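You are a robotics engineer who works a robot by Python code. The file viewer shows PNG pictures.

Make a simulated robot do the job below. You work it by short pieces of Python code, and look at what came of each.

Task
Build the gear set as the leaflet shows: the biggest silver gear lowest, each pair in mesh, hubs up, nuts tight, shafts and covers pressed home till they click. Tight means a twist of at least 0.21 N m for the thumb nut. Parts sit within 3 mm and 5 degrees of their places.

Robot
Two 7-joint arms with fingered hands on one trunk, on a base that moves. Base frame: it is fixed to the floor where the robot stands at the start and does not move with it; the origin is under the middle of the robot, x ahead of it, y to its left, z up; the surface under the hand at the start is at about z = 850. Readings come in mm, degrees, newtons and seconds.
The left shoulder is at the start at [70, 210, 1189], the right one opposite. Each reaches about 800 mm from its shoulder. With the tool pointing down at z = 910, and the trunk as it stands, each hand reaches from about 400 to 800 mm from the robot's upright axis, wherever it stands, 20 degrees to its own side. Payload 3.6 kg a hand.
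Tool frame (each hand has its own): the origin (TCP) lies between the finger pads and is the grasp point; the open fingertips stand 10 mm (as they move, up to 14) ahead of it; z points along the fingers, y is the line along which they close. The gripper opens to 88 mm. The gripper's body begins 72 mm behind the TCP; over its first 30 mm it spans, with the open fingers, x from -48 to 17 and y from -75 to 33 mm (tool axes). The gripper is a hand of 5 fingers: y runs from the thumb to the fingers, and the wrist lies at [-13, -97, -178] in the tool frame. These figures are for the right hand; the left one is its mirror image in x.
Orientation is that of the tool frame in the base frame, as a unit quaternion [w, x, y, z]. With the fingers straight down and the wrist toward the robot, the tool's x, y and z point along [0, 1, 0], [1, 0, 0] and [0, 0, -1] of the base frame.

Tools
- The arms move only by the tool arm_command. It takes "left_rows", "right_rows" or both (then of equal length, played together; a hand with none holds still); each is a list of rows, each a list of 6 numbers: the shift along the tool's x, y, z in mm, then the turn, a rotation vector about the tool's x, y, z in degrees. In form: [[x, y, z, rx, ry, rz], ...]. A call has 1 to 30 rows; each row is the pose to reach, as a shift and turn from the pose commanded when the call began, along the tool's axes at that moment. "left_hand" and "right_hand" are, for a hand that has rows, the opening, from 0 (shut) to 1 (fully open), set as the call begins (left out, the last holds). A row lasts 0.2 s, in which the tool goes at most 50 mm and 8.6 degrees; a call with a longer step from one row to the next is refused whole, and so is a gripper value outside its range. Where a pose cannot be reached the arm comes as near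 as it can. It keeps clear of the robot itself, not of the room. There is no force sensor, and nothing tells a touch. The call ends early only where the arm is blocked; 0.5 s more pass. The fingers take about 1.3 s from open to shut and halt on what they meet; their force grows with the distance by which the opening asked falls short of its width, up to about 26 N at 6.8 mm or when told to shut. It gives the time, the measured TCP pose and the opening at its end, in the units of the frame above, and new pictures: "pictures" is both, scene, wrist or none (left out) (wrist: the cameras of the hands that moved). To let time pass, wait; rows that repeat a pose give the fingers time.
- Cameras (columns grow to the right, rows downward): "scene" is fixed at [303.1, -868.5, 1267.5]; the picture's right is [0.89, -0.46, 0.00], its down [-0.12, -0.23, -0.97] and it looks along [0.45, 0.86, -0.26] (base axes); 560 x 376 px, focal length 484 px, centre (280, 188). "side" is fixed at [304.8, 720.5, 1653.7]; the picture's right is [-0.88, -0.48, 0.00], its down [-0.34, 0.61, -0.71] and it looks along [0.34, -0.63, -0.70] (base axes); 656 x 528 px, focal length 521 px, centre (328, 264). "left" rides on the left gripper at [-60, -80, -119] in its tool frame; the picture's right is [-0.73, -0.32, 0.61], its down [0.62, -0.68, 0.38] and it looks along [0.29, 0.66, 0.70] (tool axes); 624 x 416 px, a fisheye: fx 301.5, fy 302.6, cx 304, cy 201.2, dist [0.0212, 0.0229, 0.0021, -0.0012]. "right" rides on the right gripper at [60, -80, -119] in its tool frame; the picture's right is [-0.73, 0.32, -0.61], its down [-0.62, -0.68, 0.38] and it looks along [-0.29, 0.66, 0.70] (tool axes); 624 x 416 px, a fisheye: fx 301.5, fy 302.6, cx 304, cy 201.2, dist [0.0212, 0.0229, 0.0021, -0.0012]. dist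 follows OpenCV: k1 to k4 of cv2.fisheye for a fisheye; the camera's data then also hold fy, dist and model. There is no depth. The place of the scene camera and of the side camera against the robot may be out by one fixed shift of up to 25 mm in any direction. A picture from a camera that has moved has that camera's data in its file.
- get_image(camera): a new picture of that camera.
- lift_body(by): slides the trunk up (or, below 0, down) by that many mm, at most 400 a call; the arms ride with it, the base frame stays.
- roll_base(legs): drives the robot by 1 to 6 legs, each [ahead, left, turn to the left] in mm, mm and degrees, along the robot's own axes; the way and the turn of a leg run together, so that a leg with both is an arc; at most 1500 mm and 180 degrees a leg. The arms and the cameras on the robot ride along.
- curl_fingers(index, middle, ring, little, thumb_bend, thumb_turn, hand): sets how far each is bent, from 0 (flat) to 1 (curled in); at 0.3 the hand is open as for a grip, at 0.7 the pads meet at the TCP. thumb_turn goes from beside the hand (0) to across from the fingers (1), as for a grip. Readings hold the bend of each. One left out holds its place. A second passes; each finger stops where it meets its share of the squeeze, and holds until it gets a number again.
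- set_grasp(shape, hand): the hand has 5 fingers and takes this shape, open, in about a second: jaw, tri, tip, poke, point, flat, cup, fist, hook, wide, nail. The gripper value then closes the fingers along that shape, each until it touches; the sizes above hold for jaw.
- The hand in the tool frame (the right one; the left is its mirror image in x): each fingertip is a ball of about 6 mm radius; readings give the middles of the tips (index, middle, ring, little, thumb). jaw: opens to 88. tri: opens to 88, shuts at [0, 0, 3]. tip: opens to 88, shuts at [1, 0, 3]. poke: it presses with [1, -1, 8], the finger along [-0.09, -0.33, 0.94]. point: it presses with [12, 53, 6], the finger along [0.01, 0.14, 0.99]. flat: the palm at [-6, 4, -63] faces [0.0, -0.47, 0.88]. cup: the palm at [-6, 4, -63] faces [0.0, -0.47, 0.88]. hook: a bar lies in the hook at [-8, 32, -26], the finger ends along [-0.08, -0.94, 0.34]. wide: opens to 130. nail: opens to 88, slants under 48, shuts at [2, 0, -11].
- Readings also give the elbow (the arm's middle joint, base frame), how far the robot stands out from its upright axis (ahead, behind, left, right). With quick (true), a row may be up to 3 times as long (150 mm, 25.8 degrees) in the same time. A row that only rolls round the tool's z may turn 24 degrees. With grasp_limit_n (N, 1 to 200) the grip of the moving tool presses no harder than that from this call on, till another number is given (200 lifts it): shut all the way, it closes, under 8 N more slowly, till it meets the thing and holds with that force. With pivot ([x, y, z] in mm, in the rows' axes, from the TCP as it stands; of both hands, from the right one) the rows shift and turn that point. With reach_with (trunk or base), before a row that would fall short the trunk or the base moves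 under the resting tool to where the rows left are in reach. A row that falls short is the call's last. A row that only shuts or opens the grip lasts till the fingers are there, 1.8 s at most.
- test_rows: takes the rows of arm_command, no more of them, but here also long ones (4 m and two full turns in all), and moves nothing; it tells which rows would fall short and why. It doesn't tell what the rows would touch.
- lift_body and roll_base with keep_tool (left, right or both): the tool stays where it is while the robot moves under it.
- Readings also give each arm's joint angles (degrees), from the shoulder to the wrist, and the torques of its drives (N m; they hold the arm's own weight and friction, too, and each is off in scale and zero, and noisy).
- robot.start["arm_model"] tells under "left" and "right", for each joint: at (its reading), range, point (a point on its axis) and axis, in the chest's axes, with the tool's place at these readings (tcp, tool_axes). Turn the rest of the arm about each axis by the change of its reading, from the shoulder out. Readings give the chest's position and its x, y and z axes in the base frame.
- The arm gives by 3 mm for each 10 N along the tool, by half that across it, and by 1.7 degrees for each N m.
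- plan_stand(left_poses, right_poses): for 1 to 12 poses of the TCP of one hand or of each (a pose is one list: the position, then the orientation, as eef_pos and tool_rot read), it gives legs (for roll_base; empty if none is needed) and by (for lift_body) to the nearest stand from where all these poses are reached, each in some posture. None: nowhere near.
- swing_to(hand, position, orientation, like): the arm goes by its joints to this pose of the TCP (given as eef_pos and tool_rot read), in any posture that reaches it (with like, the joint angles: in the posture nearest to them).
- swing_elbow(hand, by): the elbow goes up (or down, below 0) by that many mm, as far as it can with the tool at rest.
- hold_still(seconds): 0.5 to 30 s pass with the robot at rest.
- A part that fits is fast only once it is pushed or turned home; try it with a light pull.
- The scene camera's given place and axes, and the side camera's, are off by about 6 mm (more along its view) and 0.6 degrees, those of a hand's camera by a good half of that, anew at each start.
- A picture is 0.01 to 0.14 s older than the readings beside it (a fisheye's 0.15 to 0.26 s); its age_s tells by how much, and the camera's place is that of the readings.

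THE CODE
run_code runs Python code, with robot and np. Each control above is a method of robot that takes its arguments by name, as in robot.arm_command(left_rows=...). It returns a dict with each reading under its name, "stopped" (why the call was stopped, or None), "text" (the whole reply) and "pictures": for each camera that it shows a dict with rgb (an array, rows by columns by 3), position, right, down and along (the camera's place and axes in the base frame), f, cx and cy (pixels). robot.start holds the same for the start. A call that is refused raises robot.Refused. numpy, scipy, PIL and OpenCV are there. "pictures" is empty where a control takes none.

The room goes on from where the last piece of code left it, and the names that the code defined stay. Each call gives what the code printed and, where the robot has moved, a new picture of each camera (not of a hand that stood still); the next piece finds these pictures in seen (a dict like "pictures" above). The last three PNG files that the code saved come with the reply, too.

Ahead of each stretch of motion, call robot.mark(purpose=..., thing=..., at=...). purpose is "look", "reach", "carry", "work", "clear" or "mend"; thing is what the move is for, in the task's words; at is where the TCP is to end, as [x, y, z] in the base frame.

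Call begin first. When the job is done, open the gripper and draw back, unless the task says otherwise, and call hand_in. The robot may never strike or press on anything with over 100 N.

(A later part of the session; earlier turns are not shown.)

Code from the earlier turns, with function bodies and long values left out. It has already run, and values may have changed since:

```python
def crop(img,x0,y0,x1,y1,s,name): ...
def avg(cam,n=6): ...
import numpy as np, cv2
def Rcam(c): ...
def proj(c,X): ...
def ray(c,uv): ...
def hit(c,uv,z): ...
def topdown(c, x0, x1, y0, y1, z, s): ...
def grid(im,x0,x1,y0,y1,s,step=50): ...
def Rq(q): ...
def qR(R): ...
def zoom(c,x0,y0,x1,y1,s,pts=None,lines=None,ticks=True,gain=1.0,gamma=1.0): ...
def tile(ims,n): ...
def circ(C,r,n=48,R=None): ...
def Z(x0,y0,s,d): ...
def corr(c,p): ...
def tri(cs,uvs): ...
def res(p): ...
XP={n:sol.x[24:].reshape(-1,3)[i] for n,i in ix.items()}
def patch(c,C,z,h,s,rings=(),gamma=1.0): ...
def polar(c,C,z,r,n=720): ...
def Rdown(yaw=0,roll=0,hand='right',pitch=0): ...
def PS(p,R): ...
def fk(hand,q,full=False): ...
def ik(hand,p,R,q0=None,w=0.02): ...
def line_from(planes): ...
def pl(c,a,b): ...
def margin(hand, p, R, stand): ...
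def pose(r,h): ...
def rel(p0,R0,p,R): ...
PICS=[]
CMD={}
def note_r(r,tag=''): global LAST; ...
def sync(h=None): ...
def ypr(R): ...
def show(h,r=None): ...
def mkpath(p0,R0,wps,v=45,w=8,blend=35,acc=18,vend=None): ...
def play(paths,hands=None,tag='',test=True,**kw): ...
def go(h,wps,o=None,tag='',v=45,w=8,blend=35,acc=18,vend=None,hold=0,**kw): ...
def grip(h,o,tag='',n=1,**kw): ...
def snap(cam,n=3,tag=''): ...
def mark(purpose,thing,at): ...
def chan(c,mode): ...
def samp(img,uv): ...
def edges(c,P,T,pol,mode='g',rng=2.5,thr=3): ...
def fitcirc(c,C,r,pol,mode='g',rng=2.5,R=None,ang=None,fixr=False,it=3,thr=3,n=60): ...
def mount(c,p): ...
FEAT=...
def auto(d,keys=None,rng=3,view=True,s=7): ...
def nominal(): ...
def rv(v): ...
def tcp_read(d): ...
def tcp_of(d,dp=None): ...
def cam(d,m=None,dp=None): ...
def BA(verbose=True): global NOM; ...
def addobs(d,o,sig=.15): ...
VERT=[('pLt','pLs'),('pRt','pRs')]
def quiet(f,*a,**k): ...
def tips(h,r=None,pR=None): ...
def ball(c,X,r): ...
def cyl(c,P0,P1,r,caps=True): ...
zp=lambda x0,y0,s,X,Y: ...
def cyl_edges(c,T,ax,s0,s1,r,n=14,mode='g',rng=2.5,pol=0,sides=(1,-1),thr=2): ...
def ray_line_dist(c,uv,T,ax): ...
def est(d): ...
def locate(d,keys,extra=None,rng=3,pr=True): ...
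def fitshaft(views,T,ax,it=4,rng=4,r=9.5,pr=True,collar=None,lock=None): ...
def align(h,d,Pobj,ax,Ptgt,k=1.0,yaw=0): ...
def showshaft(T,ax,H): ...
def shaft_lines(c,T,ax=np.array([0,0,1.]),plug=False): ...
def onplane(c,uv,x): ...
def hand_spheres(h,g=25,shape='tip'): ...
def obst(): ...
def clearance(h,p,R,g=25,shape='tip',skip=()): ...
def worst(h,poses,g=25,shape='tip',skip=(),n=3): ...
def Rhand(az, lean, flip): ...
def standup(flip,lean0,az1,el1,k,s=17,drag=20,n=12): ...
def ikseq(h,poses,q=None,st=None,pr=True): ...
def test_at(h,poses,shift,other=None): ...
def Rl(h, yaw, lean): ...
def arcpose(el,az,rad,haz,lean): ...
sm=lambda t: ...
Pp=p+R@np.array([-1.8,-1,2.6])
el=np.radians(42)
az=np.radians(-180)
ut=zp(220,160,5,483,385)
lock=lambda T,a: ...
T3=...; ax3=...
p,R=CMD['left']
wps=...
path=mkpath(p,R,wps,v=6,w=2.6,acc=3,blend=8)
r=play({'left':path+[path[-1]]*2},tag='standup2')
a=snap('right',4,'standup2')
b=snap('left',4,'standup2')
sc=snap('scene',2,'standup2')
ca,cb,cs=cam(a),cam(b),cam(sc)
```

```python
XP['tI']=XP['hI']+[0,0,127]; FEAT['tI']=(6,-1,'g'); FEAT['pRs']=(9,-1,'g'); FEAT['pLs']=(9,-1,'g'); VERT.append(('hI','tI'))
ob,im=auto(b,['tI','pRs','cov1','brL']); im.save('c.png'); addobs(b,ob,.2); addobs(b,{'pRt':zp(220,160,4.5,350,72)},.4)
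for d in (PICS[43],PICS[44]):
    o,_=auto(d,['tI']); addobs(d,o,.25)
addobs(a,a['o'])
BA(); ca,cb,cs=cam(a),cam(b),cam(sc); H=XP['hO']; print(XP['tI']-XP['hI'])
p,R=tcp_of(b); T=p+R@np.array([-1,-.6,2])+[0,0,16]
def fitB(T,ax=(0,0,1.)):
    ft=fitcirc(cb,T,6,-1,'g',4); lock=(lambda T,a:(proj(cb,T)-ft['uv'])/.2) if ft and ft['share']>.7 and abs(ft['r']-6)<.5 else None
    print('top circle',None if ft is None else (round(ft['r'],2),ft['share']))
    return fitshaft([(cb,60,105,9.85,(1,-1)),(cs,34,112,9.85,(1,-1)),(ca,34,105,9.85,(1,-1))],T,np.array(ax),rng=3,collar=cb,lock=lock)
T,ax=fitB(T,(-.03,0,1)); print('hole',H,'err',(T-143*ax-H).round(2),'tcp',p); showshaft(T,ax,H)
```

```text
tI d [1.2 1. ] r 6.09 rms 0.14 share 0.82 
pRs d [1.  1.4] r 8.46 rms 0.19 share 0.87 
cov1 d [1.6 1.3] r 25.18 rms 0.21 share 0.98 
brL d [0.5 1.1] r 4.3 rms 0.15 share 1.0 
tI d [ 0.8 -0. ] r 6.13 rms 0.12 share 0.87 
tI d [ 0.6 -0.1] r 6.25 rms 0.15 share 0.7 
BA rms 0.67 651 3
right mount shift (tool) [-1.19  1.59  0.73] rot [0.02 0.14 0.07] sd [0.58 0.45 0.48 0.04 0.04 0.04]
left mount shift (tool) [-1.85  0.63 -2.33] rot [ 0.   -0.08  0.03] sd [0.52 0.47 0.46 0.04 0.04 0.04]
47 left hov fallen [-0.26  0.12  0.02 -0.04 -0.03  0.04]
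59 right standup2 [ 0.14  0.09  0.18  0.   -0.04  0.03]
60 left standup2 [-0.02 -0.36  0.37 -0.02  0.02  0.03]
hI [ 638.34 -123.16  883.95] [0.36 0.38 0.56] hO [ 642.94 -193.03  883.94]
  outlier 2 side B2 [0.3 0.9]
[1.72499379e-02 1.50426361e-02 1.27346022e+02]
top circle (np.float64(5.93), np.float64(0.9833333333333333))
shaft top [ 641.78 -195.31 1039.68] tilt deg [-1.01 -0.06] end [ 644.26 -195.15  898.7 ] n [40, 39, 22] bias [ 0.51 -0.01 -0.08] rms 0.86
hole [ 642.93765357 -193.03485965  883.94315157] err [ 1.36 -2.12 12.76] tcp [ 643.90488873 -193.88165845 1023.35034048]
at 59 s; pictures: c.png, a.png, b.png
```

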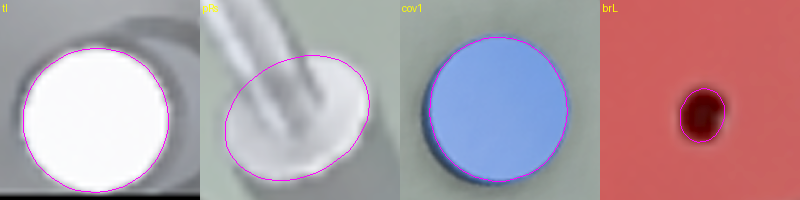

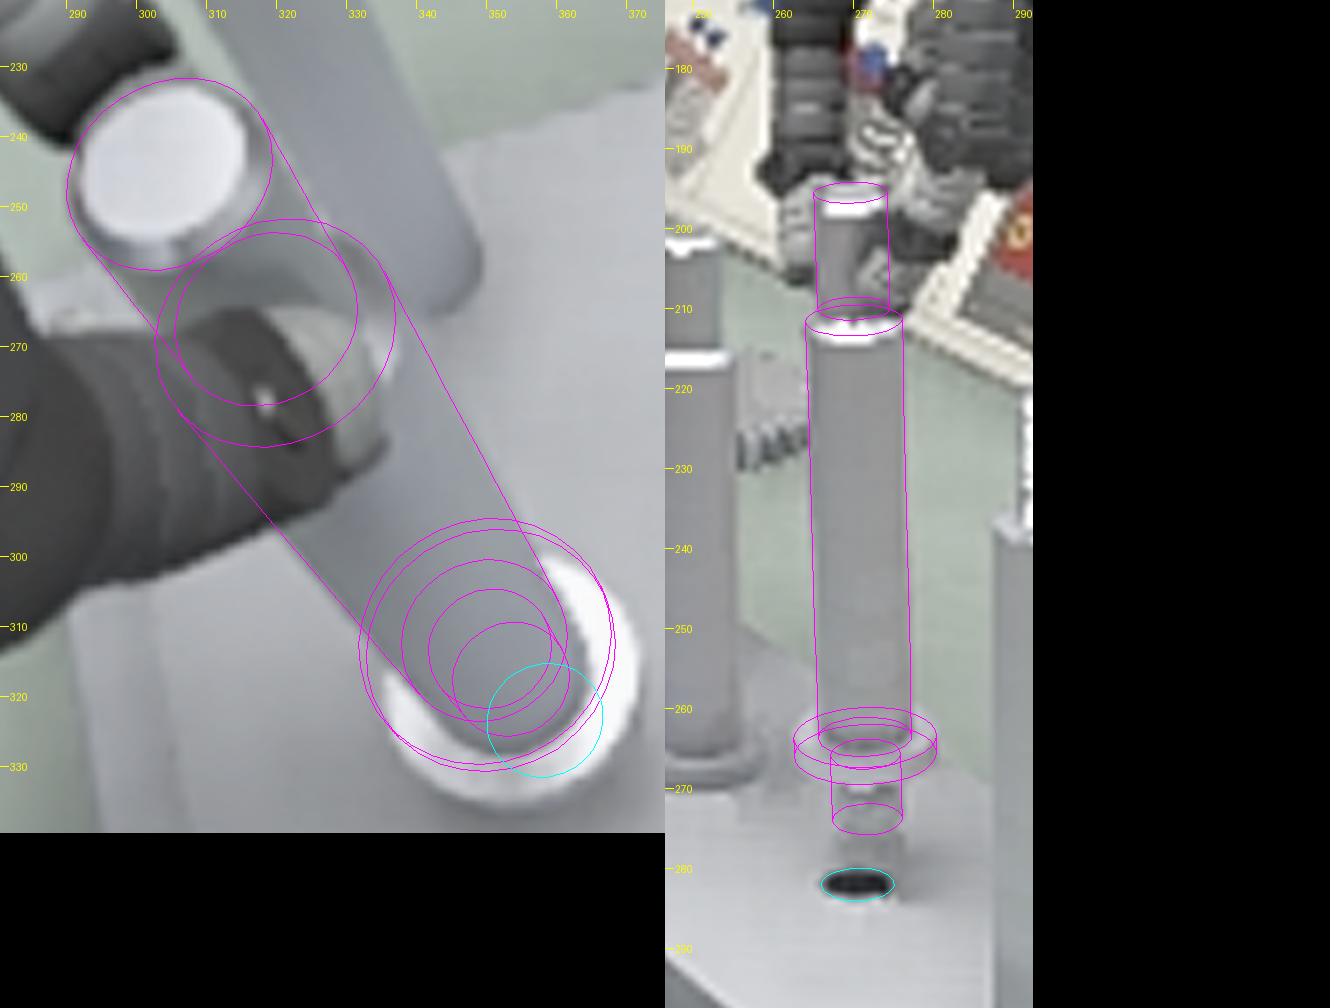

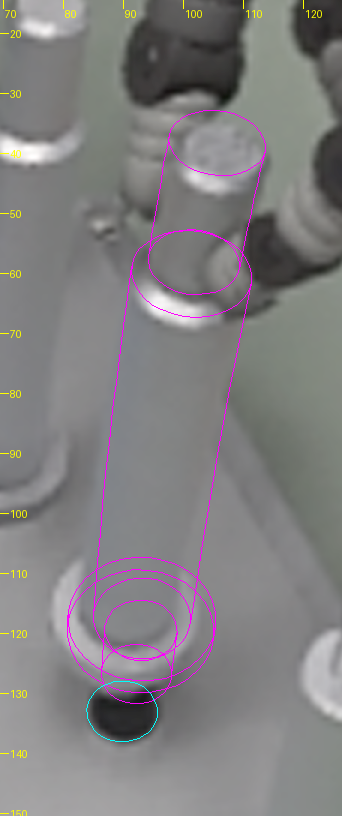

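```python
def resnap(d,n=4):
    e=snap(d['cam'],n,d['tag']+'+')
    return e
for i in range(3):
    d=robot.get_image(camera='left'); x=dict(d['pictures']['left']); print(d.get('time'),x['age_s'],end=' ')
    c=dict(cb); c['rgb']=x['rgb']; f=fitcirc(c,H+[0,0,32.5],15,-1,'g',6); print(f['C'].round(2),round(f['r'],2),f['share'])
a=resnap(a); b=resnap(b); sc=resnap(sc)
locate(a,['brL','brR','boL','boR','bea2','rkA','rkB']); locate(b,['tI','pRs','cov1','brL']); ca,cb,cs=cam(a),cam(b),cam(sc)
T,ax=fitB(tcp_of(b)[0]+R@np.array([-1,-.6,2])+[0,0,15]); print('hole',H,'err',(T-143*ax-H).round(2)); showshaft(T,ax,H)
```

```text
None 0.211 [ 642.   -190.75  916.44] 15.08 0.7333333333333333
None 0.211 [ 642.   -190.75  916.44] 15.08 0.7333333333333333
None 0.211 [ 641.99 -190.76  916.44] 15.08 0.7333333333333333
locate right ['brL', 'brR', 'boL', 'boR', 'bea2', 'rkA', 'rkB'] dp [ 0.12  0.08  0.16  0.01 -0.04  0.02] max res px 0.09 tcp [ 630.06 -430.86 1114.71] [22.08  0.16  0.11]
locate left ['tI', 'pRs', 'cov1', 'brL'] dp [-0.04 -0.36  0.36 -0.01  0.02  0.02] max res px 0.13 tcp [ 643.89 -193.89 1023.34] [-76.   -19.26  -4.6 ]
top circle (np.float64(6.73), np.float64(0.48333333333333334))
shaft top [ 641.62 -195.29 1035.95] tilt deg [-1.16 -0.03] end [ 644.47 -195.22  894.98] n [40, 40, 21] bias [ 0.51  0.   -0.11] rms 0.86
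hole [ 642.93765357 -193.03485965  883.94315157] err [ 1.58 -2.18  9.04]
at 59 s; pictures: a.png, b.png
```

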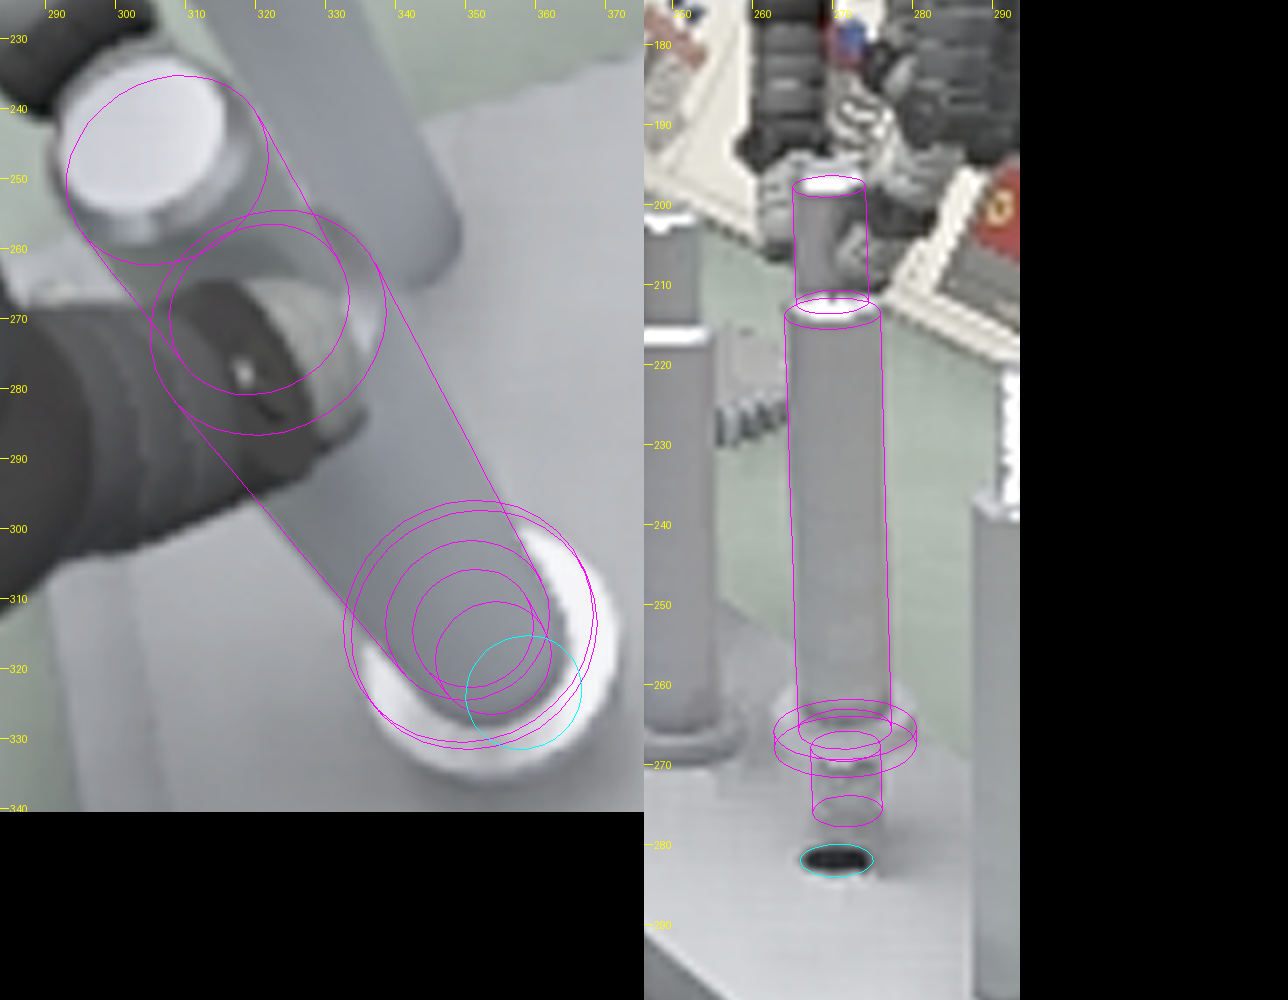

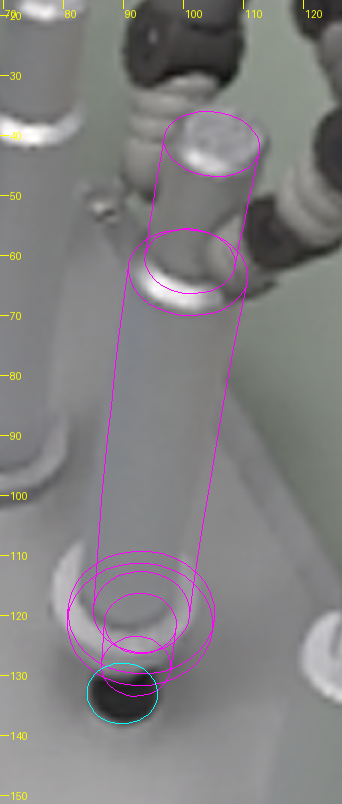

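```python
r=note_r(robot.hold_still(seconds=2.0),'hold'); show('left'); print(r['left_fingertips'])
a=resnap(a); b=resnap(b); sc=resnap(sc)
locate(a,['brL','brR','boL','boR','bea2','rkA','rkB']); locate(b,['tI','pRs','cov1','brL']); ca,cb,cs=cam(a),cam(b),cam(sc)
for c in (cb,ca):
    f=fitcirc(c,H+[0,0,32.5],15,-1,'g',6); print(f['C'].round(2),round(f['r'],2),f['share'])
T,ax=fitB(np.array([641.8,-194.5,1038])); print('hole',H,'err',(T-143*ax-H).round(2)); showshaft(T,ax,H)
```

```text
left t=61.3 pos [ 643.4 -193.2 1023.2] ypr [-76.05 -19.25  -4.48] gap 11.1 | meas-cmd [ 0.4  2.8 -0.8] rot [ 0.26 -0.13 -0.05]
   q [80.2, 14.0, -88.8, 69.1, 114.5, -58.1, -24.7] tq [16.25, -1.39, 7.31, 1.47, 0.6, 0.31, 0.07] stopped None
[[-0.7, 9.9, 3.1], [6.4, -1.8, -49.8], [21.8, -4.0, -55.7], [30.9, -5.1, -59.1], [0.0, -12.8, 2.6]]
locate right ['brL', 'brR', 'boL', 'boR', 'bea2', 'rkA', 'rkB'] dp [ 0.11  0.04  0.14  0.01 -0.04  0.01] max res px 0.1 tcp [ 630.04 -430.9  1114.69] [22.06  0.15  0.11]
locate left ['tI', 'pRs', 'cov1', 'brL'] dp [-0.15 -0.43  0.5  -0.02  0.02  0.03] max res px 0.17 tcp [ 643.88 -193.84 1023.43] [-76.   -19.26  -4.59]
[ 647.26 -192.86  916.44] 15.2 0.7
[ 647.48 -192.67  916.44] 15.0 0.75
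top circle (np.float64(6.01), np.float64(1.0))
shaft top [ 642.64 -196.8  1035.89] tilt deg [-2.3  -1.67] end [ 648.3  -192.7   895.06] n [40, 38, 23] bias [0.14 0.07 0.05] rms 0.85
hole [ 642.93765357 -193.03485965  883.94315157] err [5.44 0.39 9.12]
at 61 s; pictures: scene, side, a.png, b.png
```

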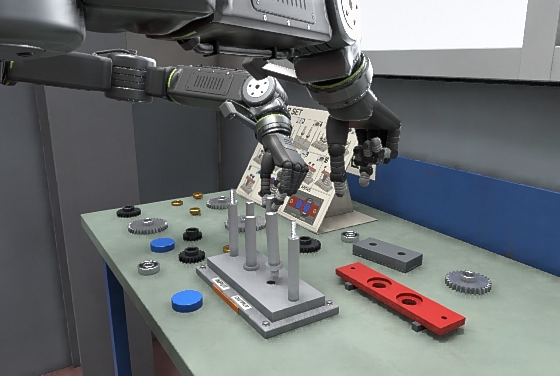

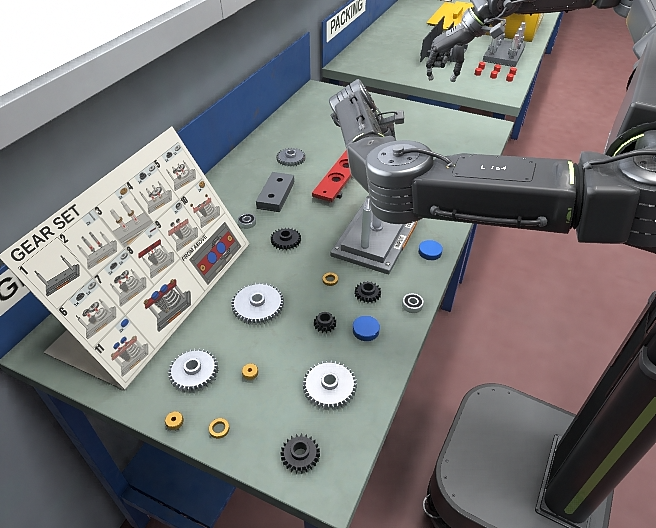

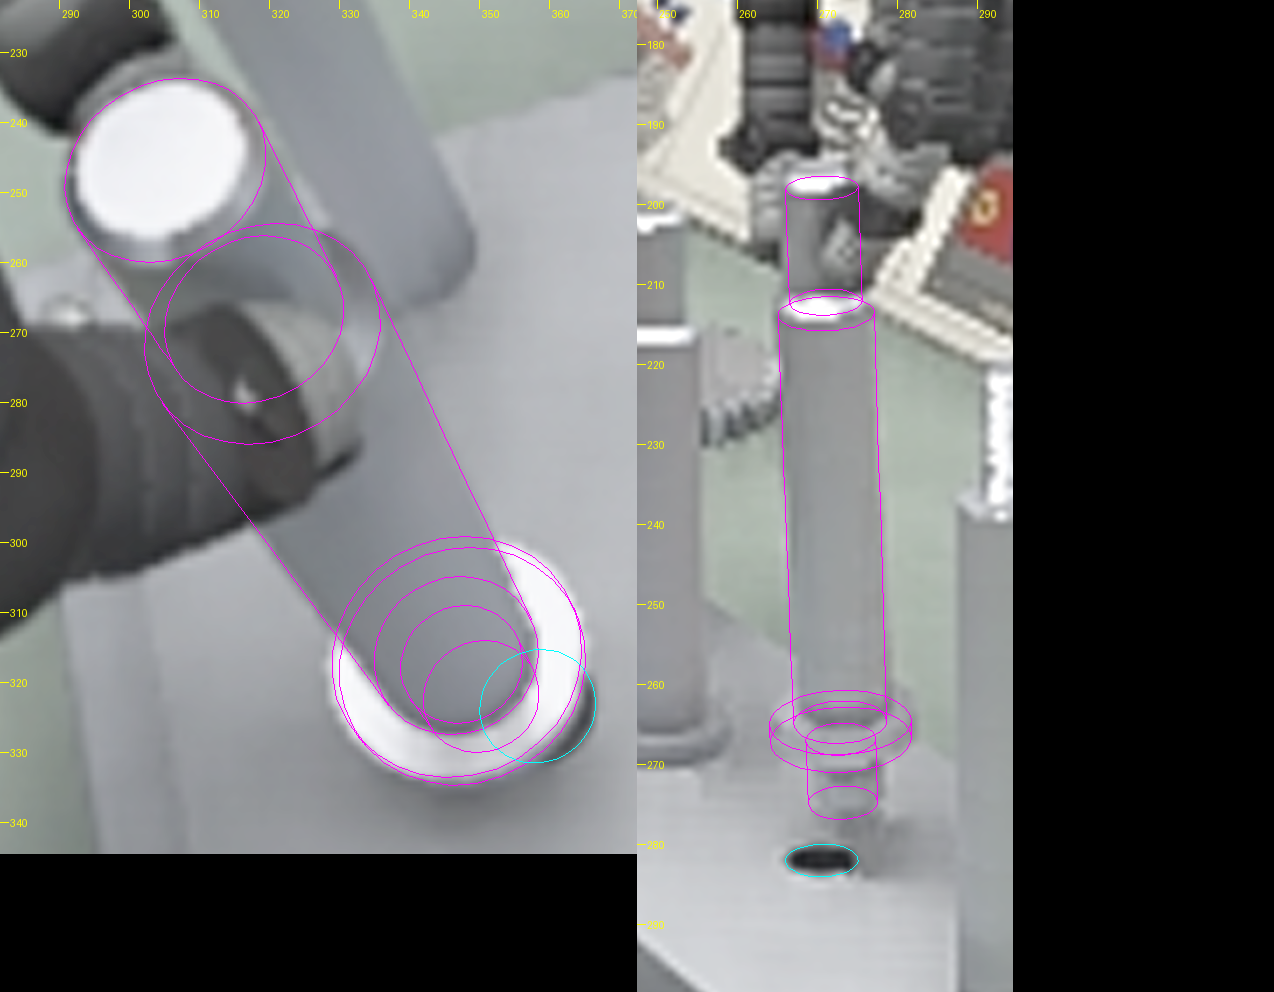

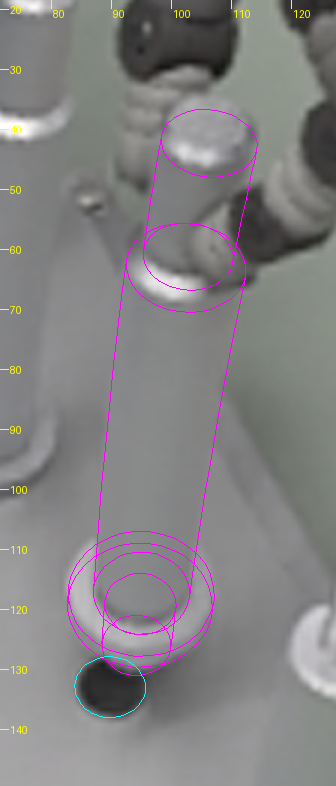

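```python
mark('carry','shaft',[H[0]+1,H[1],999])
tg=align('left',b,T-143*ax,ax,H+[0,0,4.5])
r=go('left',[tg],v=2,w=.8,acc=1,tag='align shB',hold=4); print(r['left_fingertips'])
def look3(tag):
    global a,b,sc,ca,cb,cs
    a=snap('right',4,tag); b=snap('left',4,tag); sc=snap('scene',2,tag)
    locate(a,['brL','brR','boL','boR','bea2','rkA','rkB']); locate(b,['tI','pRs','cov1','brL']); ca,cb,cs=cam(a),cam(b),cam(sc)
look3('shB al')
T,ax=fitB(H+[0,0,147.5]); print('hole',H,'err',(T-143*ax-H).round(2)); showshaft(T,ax,H)
```

```text
left t=63.2 pos [ 642.3 -191.9 1020.3] ypr [-76.13 -21.62  -6.06] gap 12.2 | meas-cmd [-1.4 -1.5  1.4] rot [ 0.21 -0.06 -0.15]
   q [78.4, 13.9, -87.4, 67.0, 116.6, -59.6, -27.0] tq [16.41, -1.38, 7.17, 1.75, 0.68, 0.33, 0.09] stopped None
[[-0.7, 9.9, 3.1], [6.4, -1.8, -49.8], [21.8, -4.0, -55.7], [30.9, -5.1, -59.1], [-1.0, -11.8, 2.3]]
locate right ['brL', 'brR', 'boL', 'boR', 'bea2', 'rkA', 'rkB'] dp [ 0.11  0.03  0.15  0.   -0.04  0.02] max res px 0.11 tcp [ 630.05 -430.91 1114.7 ] [22.06  0.15  0.11]
locate left ['tI', 'pRs', 'cov1', 'brL'] dp [ 1.12  0.22 -0.24 -0.01 -0.02  0.01] max res px 0.18 tcp [ 643.6  -191.34 1019.38] [-76.06 -21.65  -6.09]
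top circle (np.float64(6.15), np.float64(0.9833333333333333))
shaft top [ 641.35 -192.88 1034.92] tilt deg [-1.93 -1.52] end [ 646.09 -189.14  894.05] n [40, 39, 29] bias [-0.01  0.04  0.09] rms 0.71
hole [ 642.93765357 -193.03485965  883.94315157] err [3.22 3.95 8.1 ]
at 63 s; pictures: scene, left, side, a.png, b.png
```

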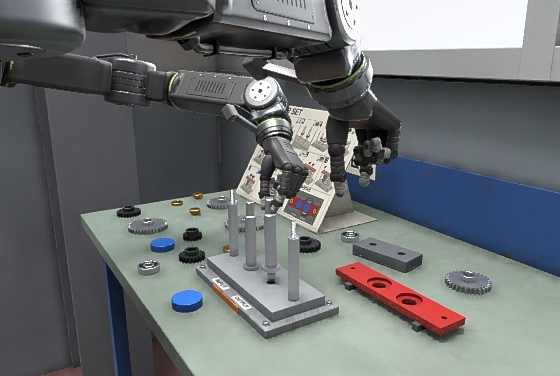

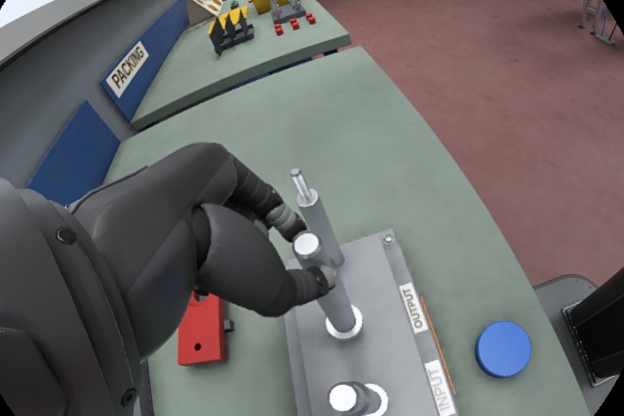

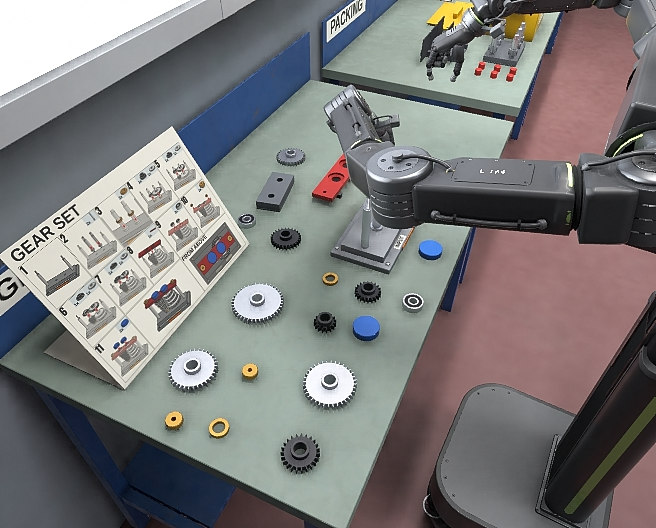

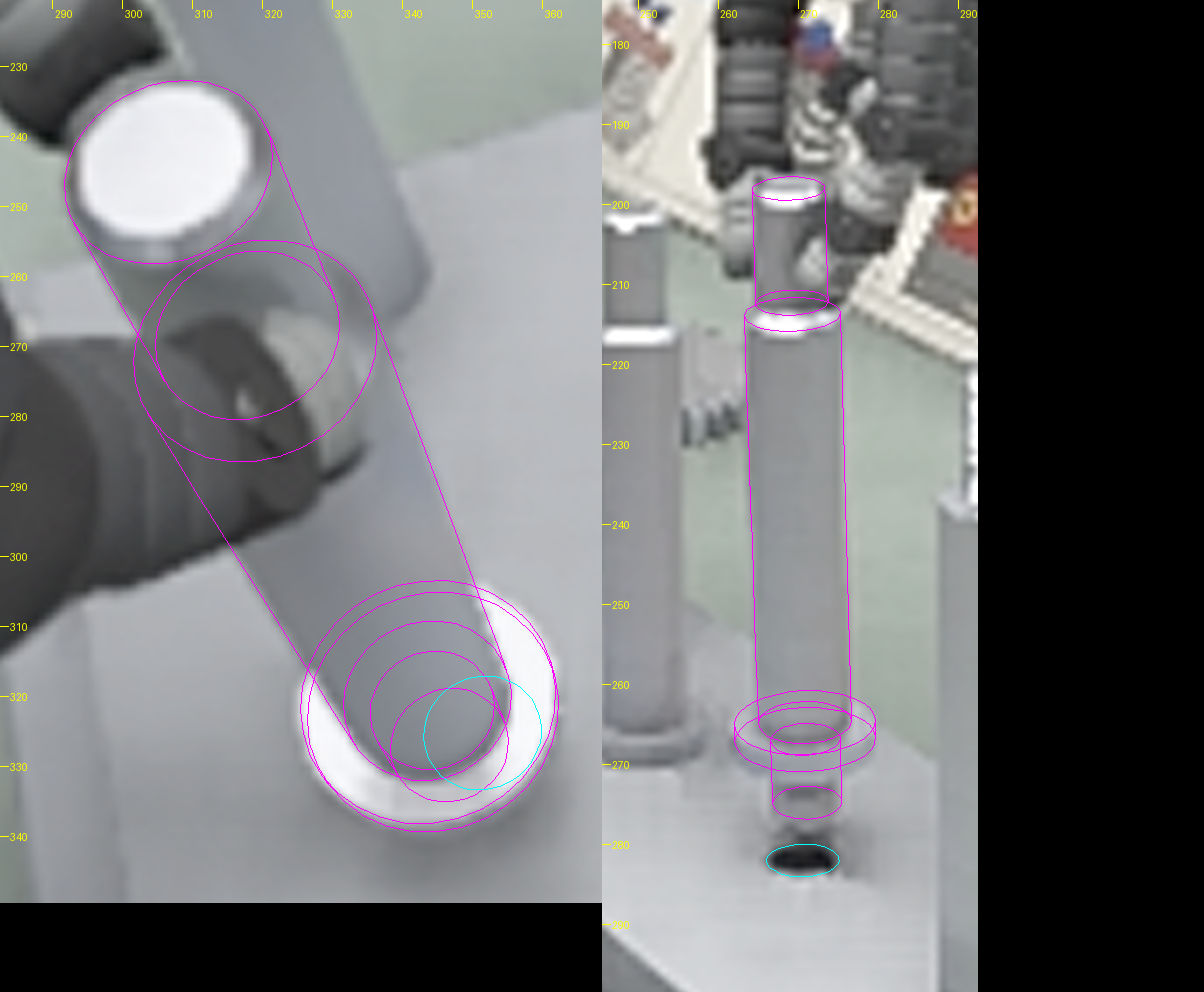

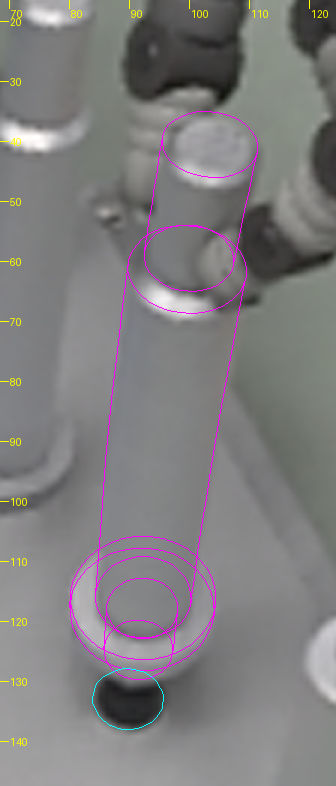

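```python
est(b); p,R=CMD['left']; e=T-143*ax-H
r=go('left',[(p+[-e[0],-e[1],-4],R)],v=1.2,acc=.6,tag='align shB',hold=3); print(r['left_fingertips'])
look3('shB al2')
T,ax=fitB(T+[-e[0],-e[1],-5],ax); print('hole',H,'err',(T-143*ax-H).round(2)); showshaft(T,ax,H)
```

```text
left t=65.3 pos [ 639.5 -194.  1016.1] ypr [-76.13 -21.62  -6.06] gap 11.2 | meas-cmd [-0.9  1.3  0.7] rot [ 0.21 -0.06 -0.15]
   q [78.0, 13.8, -87.5, 67.4, 116.1, -58.9, -26.6] tq [16.13, -1.33, 7.24, 1.82, 0.68, 0.27, 0.04] stopped None
[[-0.7, 9.9, 3.1], [6.4, -1.8, -49.8], [21.8, -4.0, -55.7], [30.9, -5.1, -59.1], [-0.2, -11.9, 2.1]]
locate right ['brL', 'brR', 'boL', 'boR', 'bea2', 'rkA', 'rkB'] dp [ 0.09  0.05  0.14  0.01 -0.03  0.02] max res px 0.1 tcp [ 630.08 -430.89 1114.69] [22.07  0.15  0.11]
locate left ['tI', 'pRs', 'cov1', 'brL'] dp [ 0.64  0.26 -0.13  0.01  0.04  0.03] max res px 0.08 tcp [ 640.62 -194.33 1015.4 ] [-76.03 -21.62  -6.07]
top circle (np.float64(6.05), np.float64(1.0))
shaft top [ 638.56 -195.72 1030.25] tilt deg [-1.93 -0.68] end [ 643.3  -194.05  889.34] n [40, 40, 30] bias [0.01 0.02 0.3 ] rms 0.61
hole [ 642.93765357 -193.03485965  883.94315157] err [ 0.43 -0.99  3.4 ]
at 65 s; pictures: scene, left, side, a.png, b.png
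```

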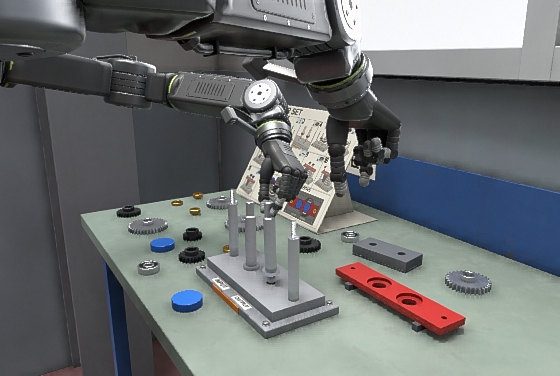

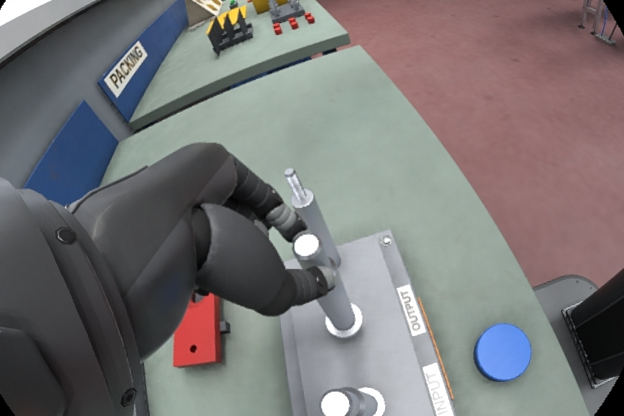

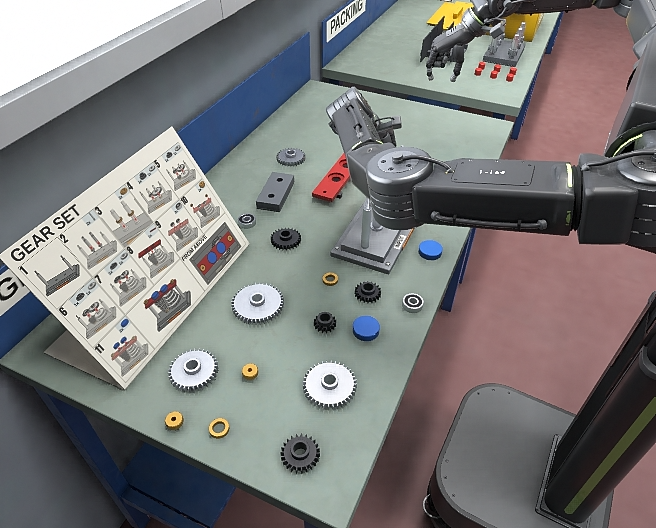

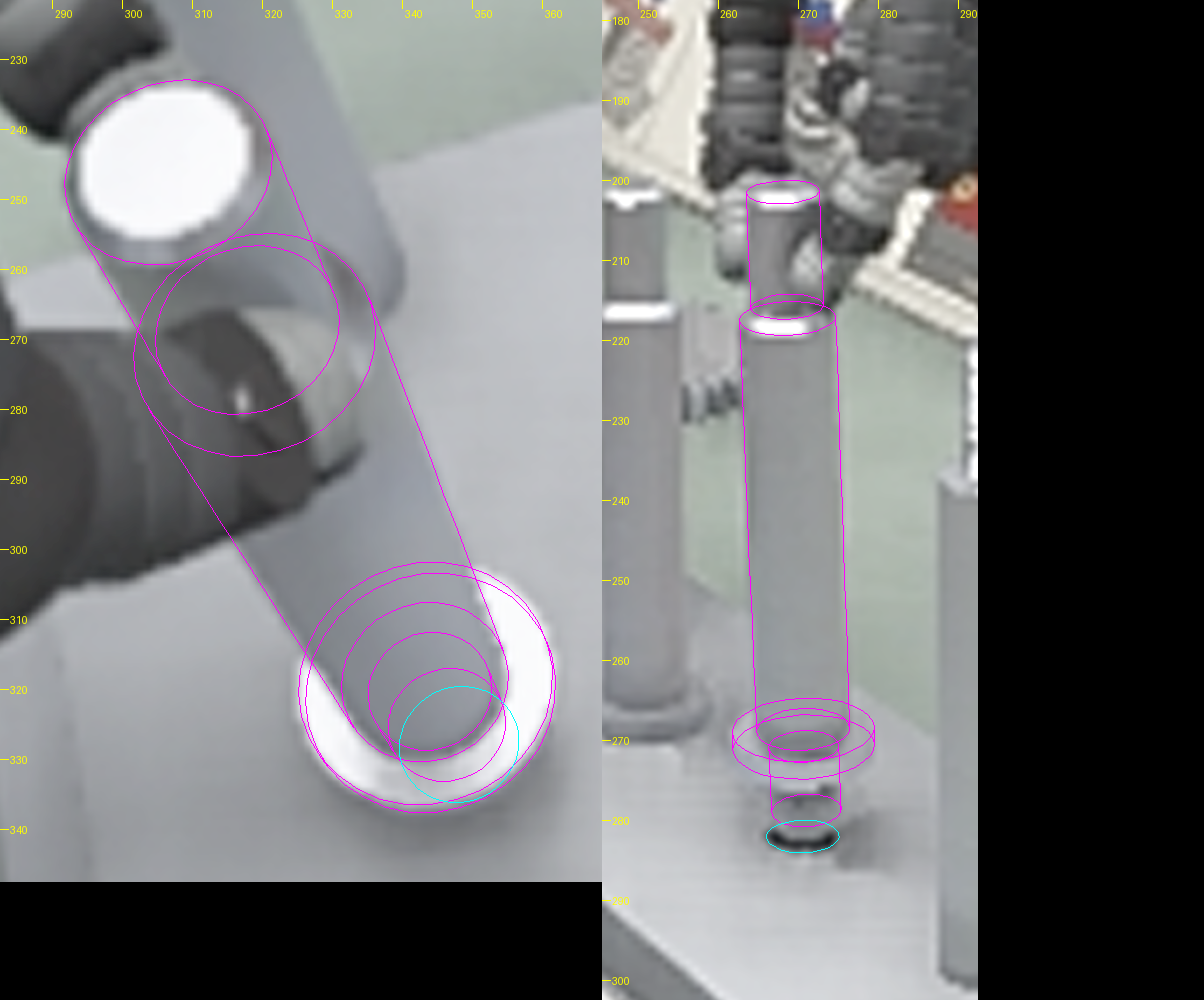

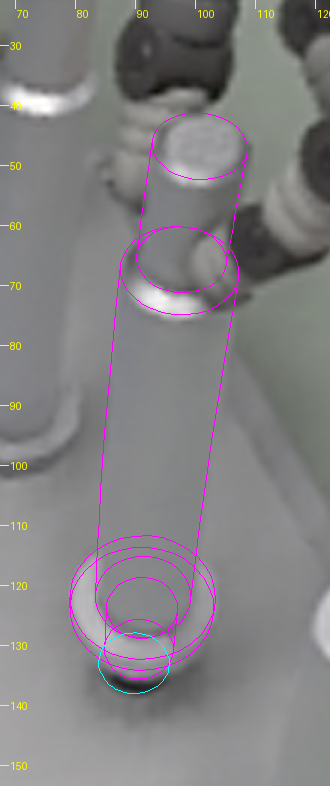

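```python
est(b); p,R=CMD['left']
path=[(p+[-.15,.4,0],R),(p+[-.3,.8,-.5],R)]+[(p+[-.3,.8,-z],R) for z in (1.5,2.5,3.5,5,6.5,8)]
r=play({'left':path},tag='insert shB'); print(r['left_fingertips'])
look3('shB in')
T,ax=fitB(T+[-.3,.8,-8.5],ax); print('hole',H,'err',(T-143*ax-H).round(2)); showshaft(T,ax,H)
```

```text
left t=67.3 pos [ 638.2 -195.  1008.3] ypr [-76.13 -21.62  -6.06] gap 11.2 | meas-cmd [-2.1 -1.5  0.9] rot [ 0.21 -0.06 -0.15]
   q [77.2, 13.8, -87.6, 67.3, 115.7, -58.4, -27.0] tq [15.8, -1.96, 7.06, 1.82, 0.64, 0.37, 0.04] stopped None
[[-0.7, 9.9, 3.1], [6.4, -1.8, -49.8], [21.8, -4.0, -55.7], [30.9, -5.1, -59.1], [-0.2, -11.9, 2.1]]
locate right ['brL', 'brR', 'boL', 'boR', 'bea2', 'rkA', 'rkB'] dp [ 0.11  0.03  0.16  0.   -0.04  0.02] max res px 0.11 tcp [ 630.05 -430.91 1114.71] [22.07  0.15  0.11]
locate left ['tI', 'pRs', 'cov1', 'brL'] dp [ 1.01  1.01  0.38  0.03 -0.01  0.05] max res px 0.22 tcp [ 639.69 -194.23 1008.95] [-76.05 -21.64  -6.12]
top circle (np.float64(6.14), np.float64(1.0))
shaft top [ 637.43 -195.27 1024.4 ] tilt deg [-2.16 -0.81] end [ 642.74 -193.29  883.52] n [40, 40, 26] bias [-0.02  0.06 -0.02] rms 0.58
hole [ 642.93765357 -193.03485965  883.94315157] err [-0.12 -0.23 -2.43]
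at 67 s; pictures: scene, left, side, a.png, b.png
```

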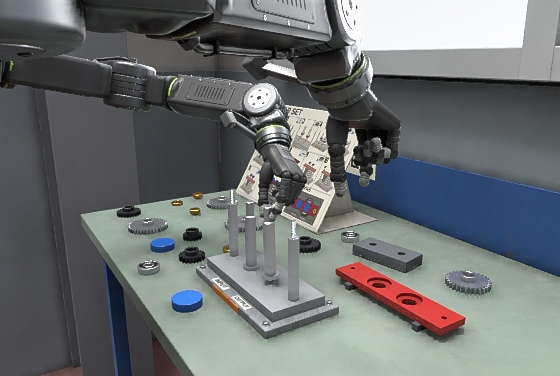

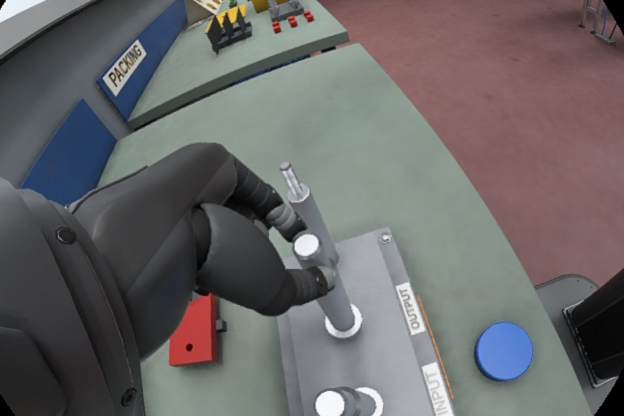

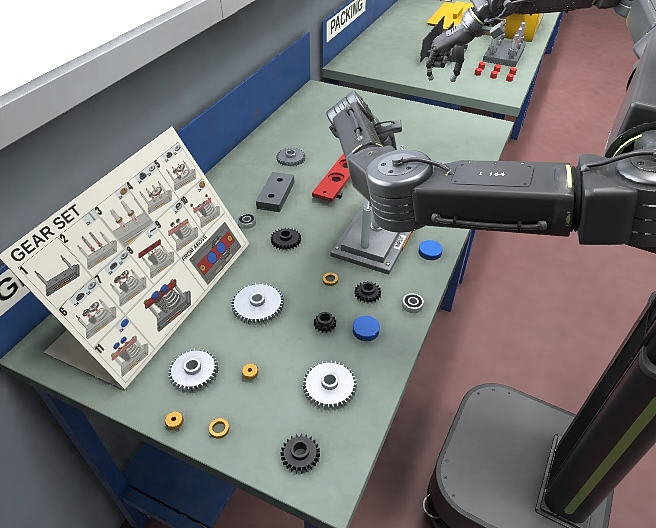

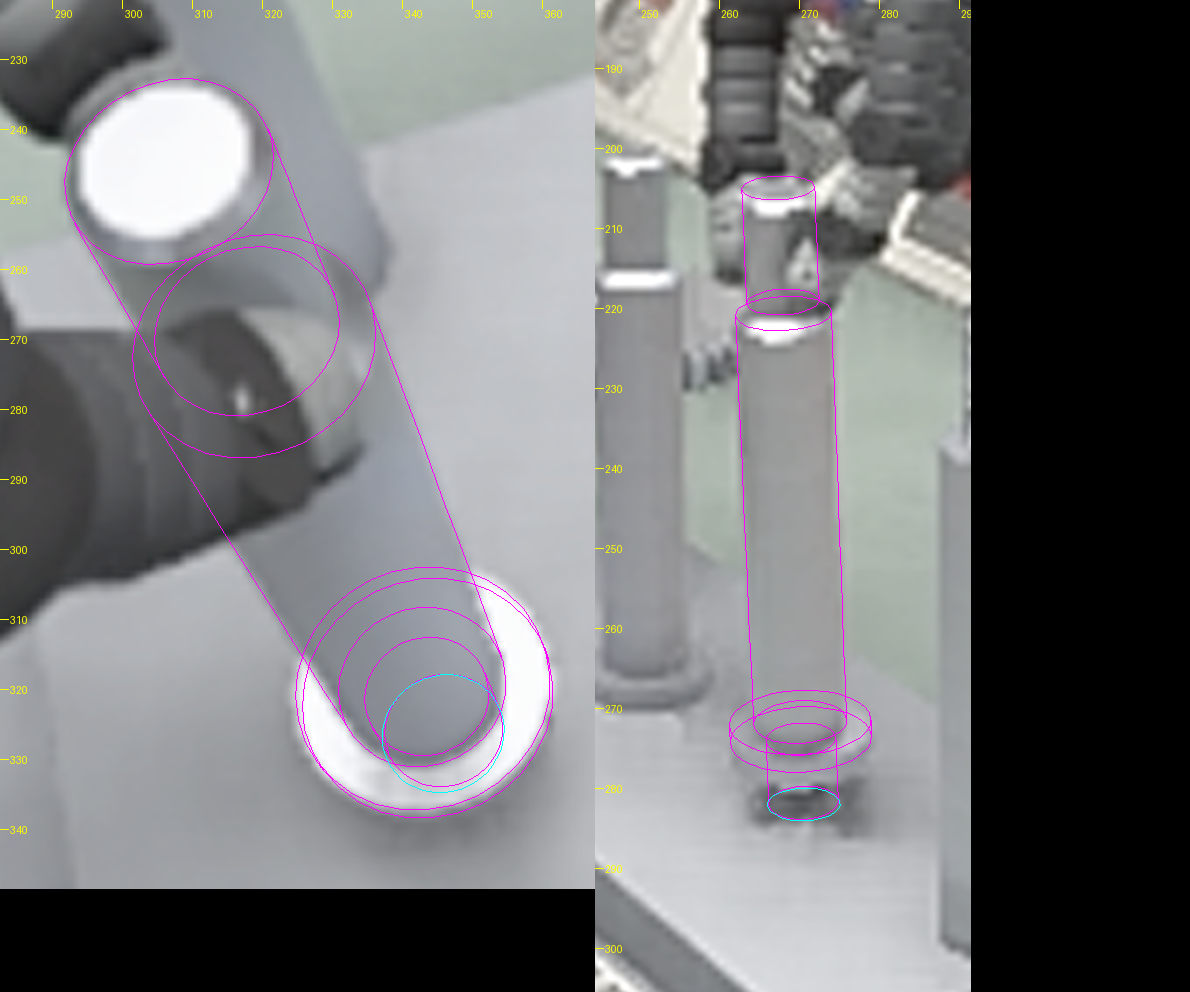

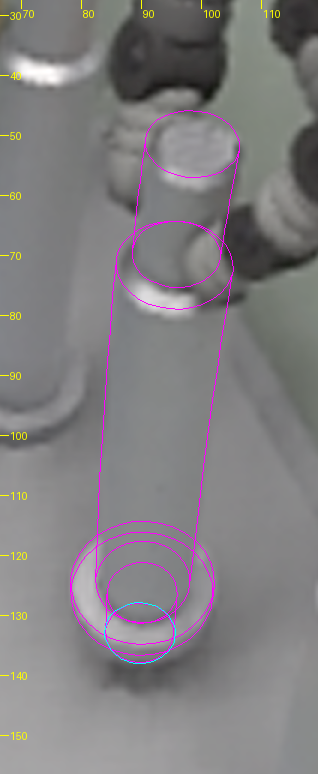

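```python
p,R=tcp_of(b); est(b); pin=np.array([-.5,-1,2.6]); Pp=p+R@pin; print(Pp)
R2=Rdown(-76); tgt=np.array([H[0],H[1],Pp[2]-7])-R2@pin+[.3,0,0]
mid=np.array([H[0],H[1]+.3,Pp[2]-2.5])-Rhand(-166,-12,False)@pin
path=mkpath(*CMD['left'],[(mid,Rhand(-166,-12,False)),(tgt,R2)],v=2,w=3,acc=1.5,blend=1); print(len(path),worst('left',path,11))
r=play({'left':path},tag='upright shB'); print(r['left_fingertips'])
look3('shB up')
T,ax=fitB(H+[0,0,131.5]); print('hole',H,'err',(T-143*ax-H).round(2)); showshaft(T,ax,H)
```

```text
[ 638.03694161 -193.64844254 1006.72388271]
9 [('studR', np.float64(30.0), 8, [-4.0, 30.0, -28.0]), ('shItip', np.float64(36.9), 8, [-0.0, -22.0, -25.0]), ('postR', np.float64(39.5), 8, [-2.0, 19.0, -8.0])]
left t=69.5 pos [ 643.4 -193.7 1000.6] ypr [-76.22  -0.24   0.09] gap 11.3 | meas-cmd [-0.6  0.2 -1.7] rot [ 0.09  0.24 -0.22]
   q [85.1, 17.2, -99.2, 84.9, 92.8, -42.5, -10.9] tq [15.85, -1.04, 7.62, 1.01, 0.02, 0.66, 0.07] stopped None
[[-0.7, 9.9, 3.1], [6.4, -1.8, -49.8], [21.8, -4.0, -55.7], [30.9, -5.1, -59.1], [-1.5, -11.8, 3.0]]
locate right ['brL', 'brR', 'boL', 'boR', 'bea2', 'rkA', 'rkB'] dp [ 0.12  0.09  0.16  0.01 -0.04  0.03] max res px 0.09 tcp [ 630.   -430.95 1114.71] [22.07  0.15  0.11]
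locate left ['tI', 'pRs', 'cov1', 'brL'] dp [ 0.95  0.38  0.98 -0.02  0.27  0.07] max res px 0.37 tcp [ 644.32 -194.02 1001.69] [-7.606e+01 -5.200e-01  7.000e-02]
top circle (np.float64(8.48), np.float64(0.48333333333333334))
shaft top [ 643.26 -195.33 1015.38] tilt deg [ 0.02 -1.22] end [ 643.21 -192.33  874.42] n [32, 40, 29] bias [-0.01  0.1  -0.23] rms 0.57
hole [ 642.93765357 -193.03485965  883.94315157] err [  0.27   0.74 -11.53]
at 70 s; pictures: scene, left, side, b.png
```

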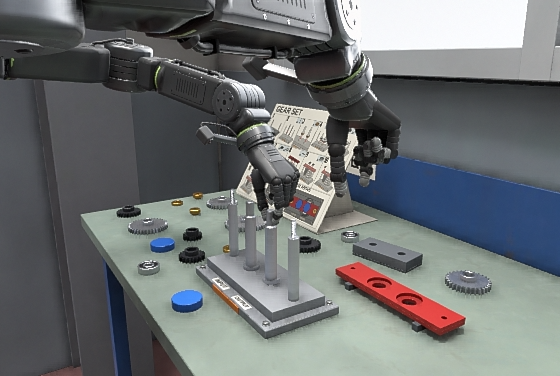

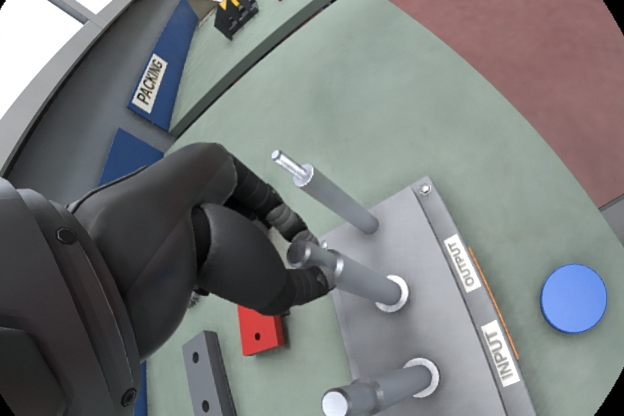

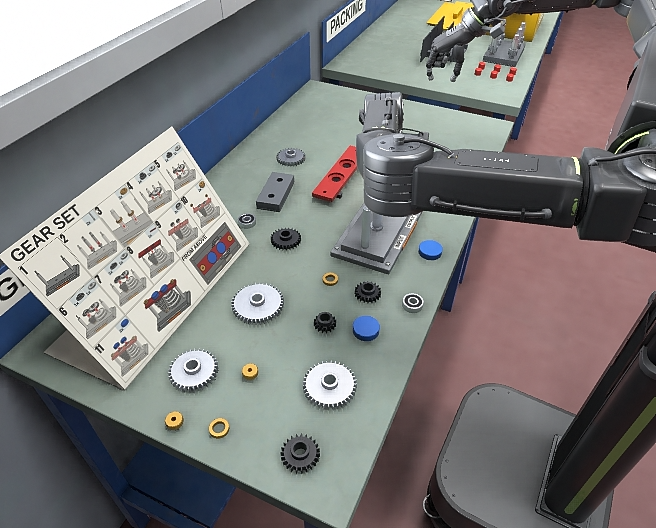

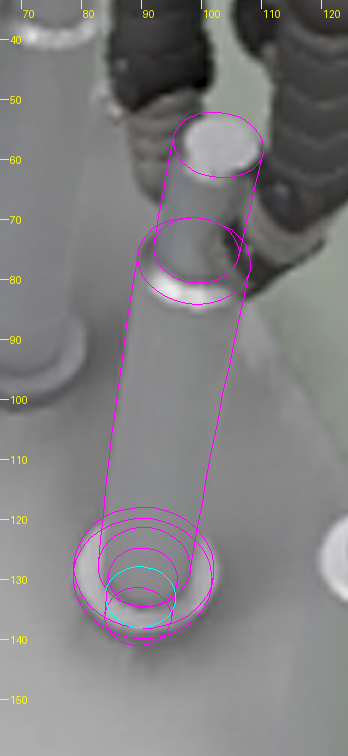

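```python
mark('work','shaft',[H[0]+1,H[1],998])
est(b); p,R=CMD['left']
path=mkpath(p,R,[(p+[0,1.3,-2],R),(p+[0,1.3,-11],R)],v=2,acc=1.5,blend=1)
r=play({'left':path},tag='press shB',grasp_limit_n=18); print(r['left_fingertips'])
look3('shB pressed')
T,ax=fitB(H+[0,0,127]); print('hole',H,'err',(T-143*ax-H).round(2)); showshaft(H+[0,0,127],np.array([0,0,1.]),H)
```

```text
left t=71.6 pos [ 642.6 -194.   996.6] ypr [-76.11   0.     0.  ] gap 10.2 | meas-cmd [-1.7 -1.3  5.9] rot [ 0.    0.   -0.11]
   q [84.2, 17.2, -99.2, 84.4, 92.4, -42.1, -11.4] tq [8.67, -1.22, 2.3, 1.3, -0.04, -0.48, -0.04] stopped None
[[-1.4, 7.9, 2.5], [6.4, -1.8, -49.8], [21.8, -4.0, -55.7], [30.9, -5.1, -59.1], [0.5, -11.4, 2.3]]
locate right ['brL', 'brR', 'boL', 'boR', 'bea2', 'rkA', 'rkB'] dp [-0.11  0.09  0.01  0.03  0.01  0.05] max res px 0.1 tcp [ 629.08 -430.23 1115.74] [22.06  0.12  0.04]
locate left ['tI', 'pRs', 'cov1', 'brL'] dp [ 0.72  1.51 -0.82  0.05  0.04  0.03] max res px 0.17 tcp [ 643.43 -192.69  996.23] [-7.604e+01 -4.000e-02  2.000e-02]
top circle (np.float64(7.23), np.float64(0.4166666666666667))
shaft top [ 642.78 -193.53 1010.98] tilt deg [-0.16 -0.19] end [ 643.16 -193.06  869.98] n [30, 39, 31] bias [0.04 0.06 0.16] rms 0.59
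hole [ 642.93765357 -193.03485965  883.94315157] err [  0.23  -0.02 -15.96]
at 72 s; pictures: scene, left, side, b.png
```

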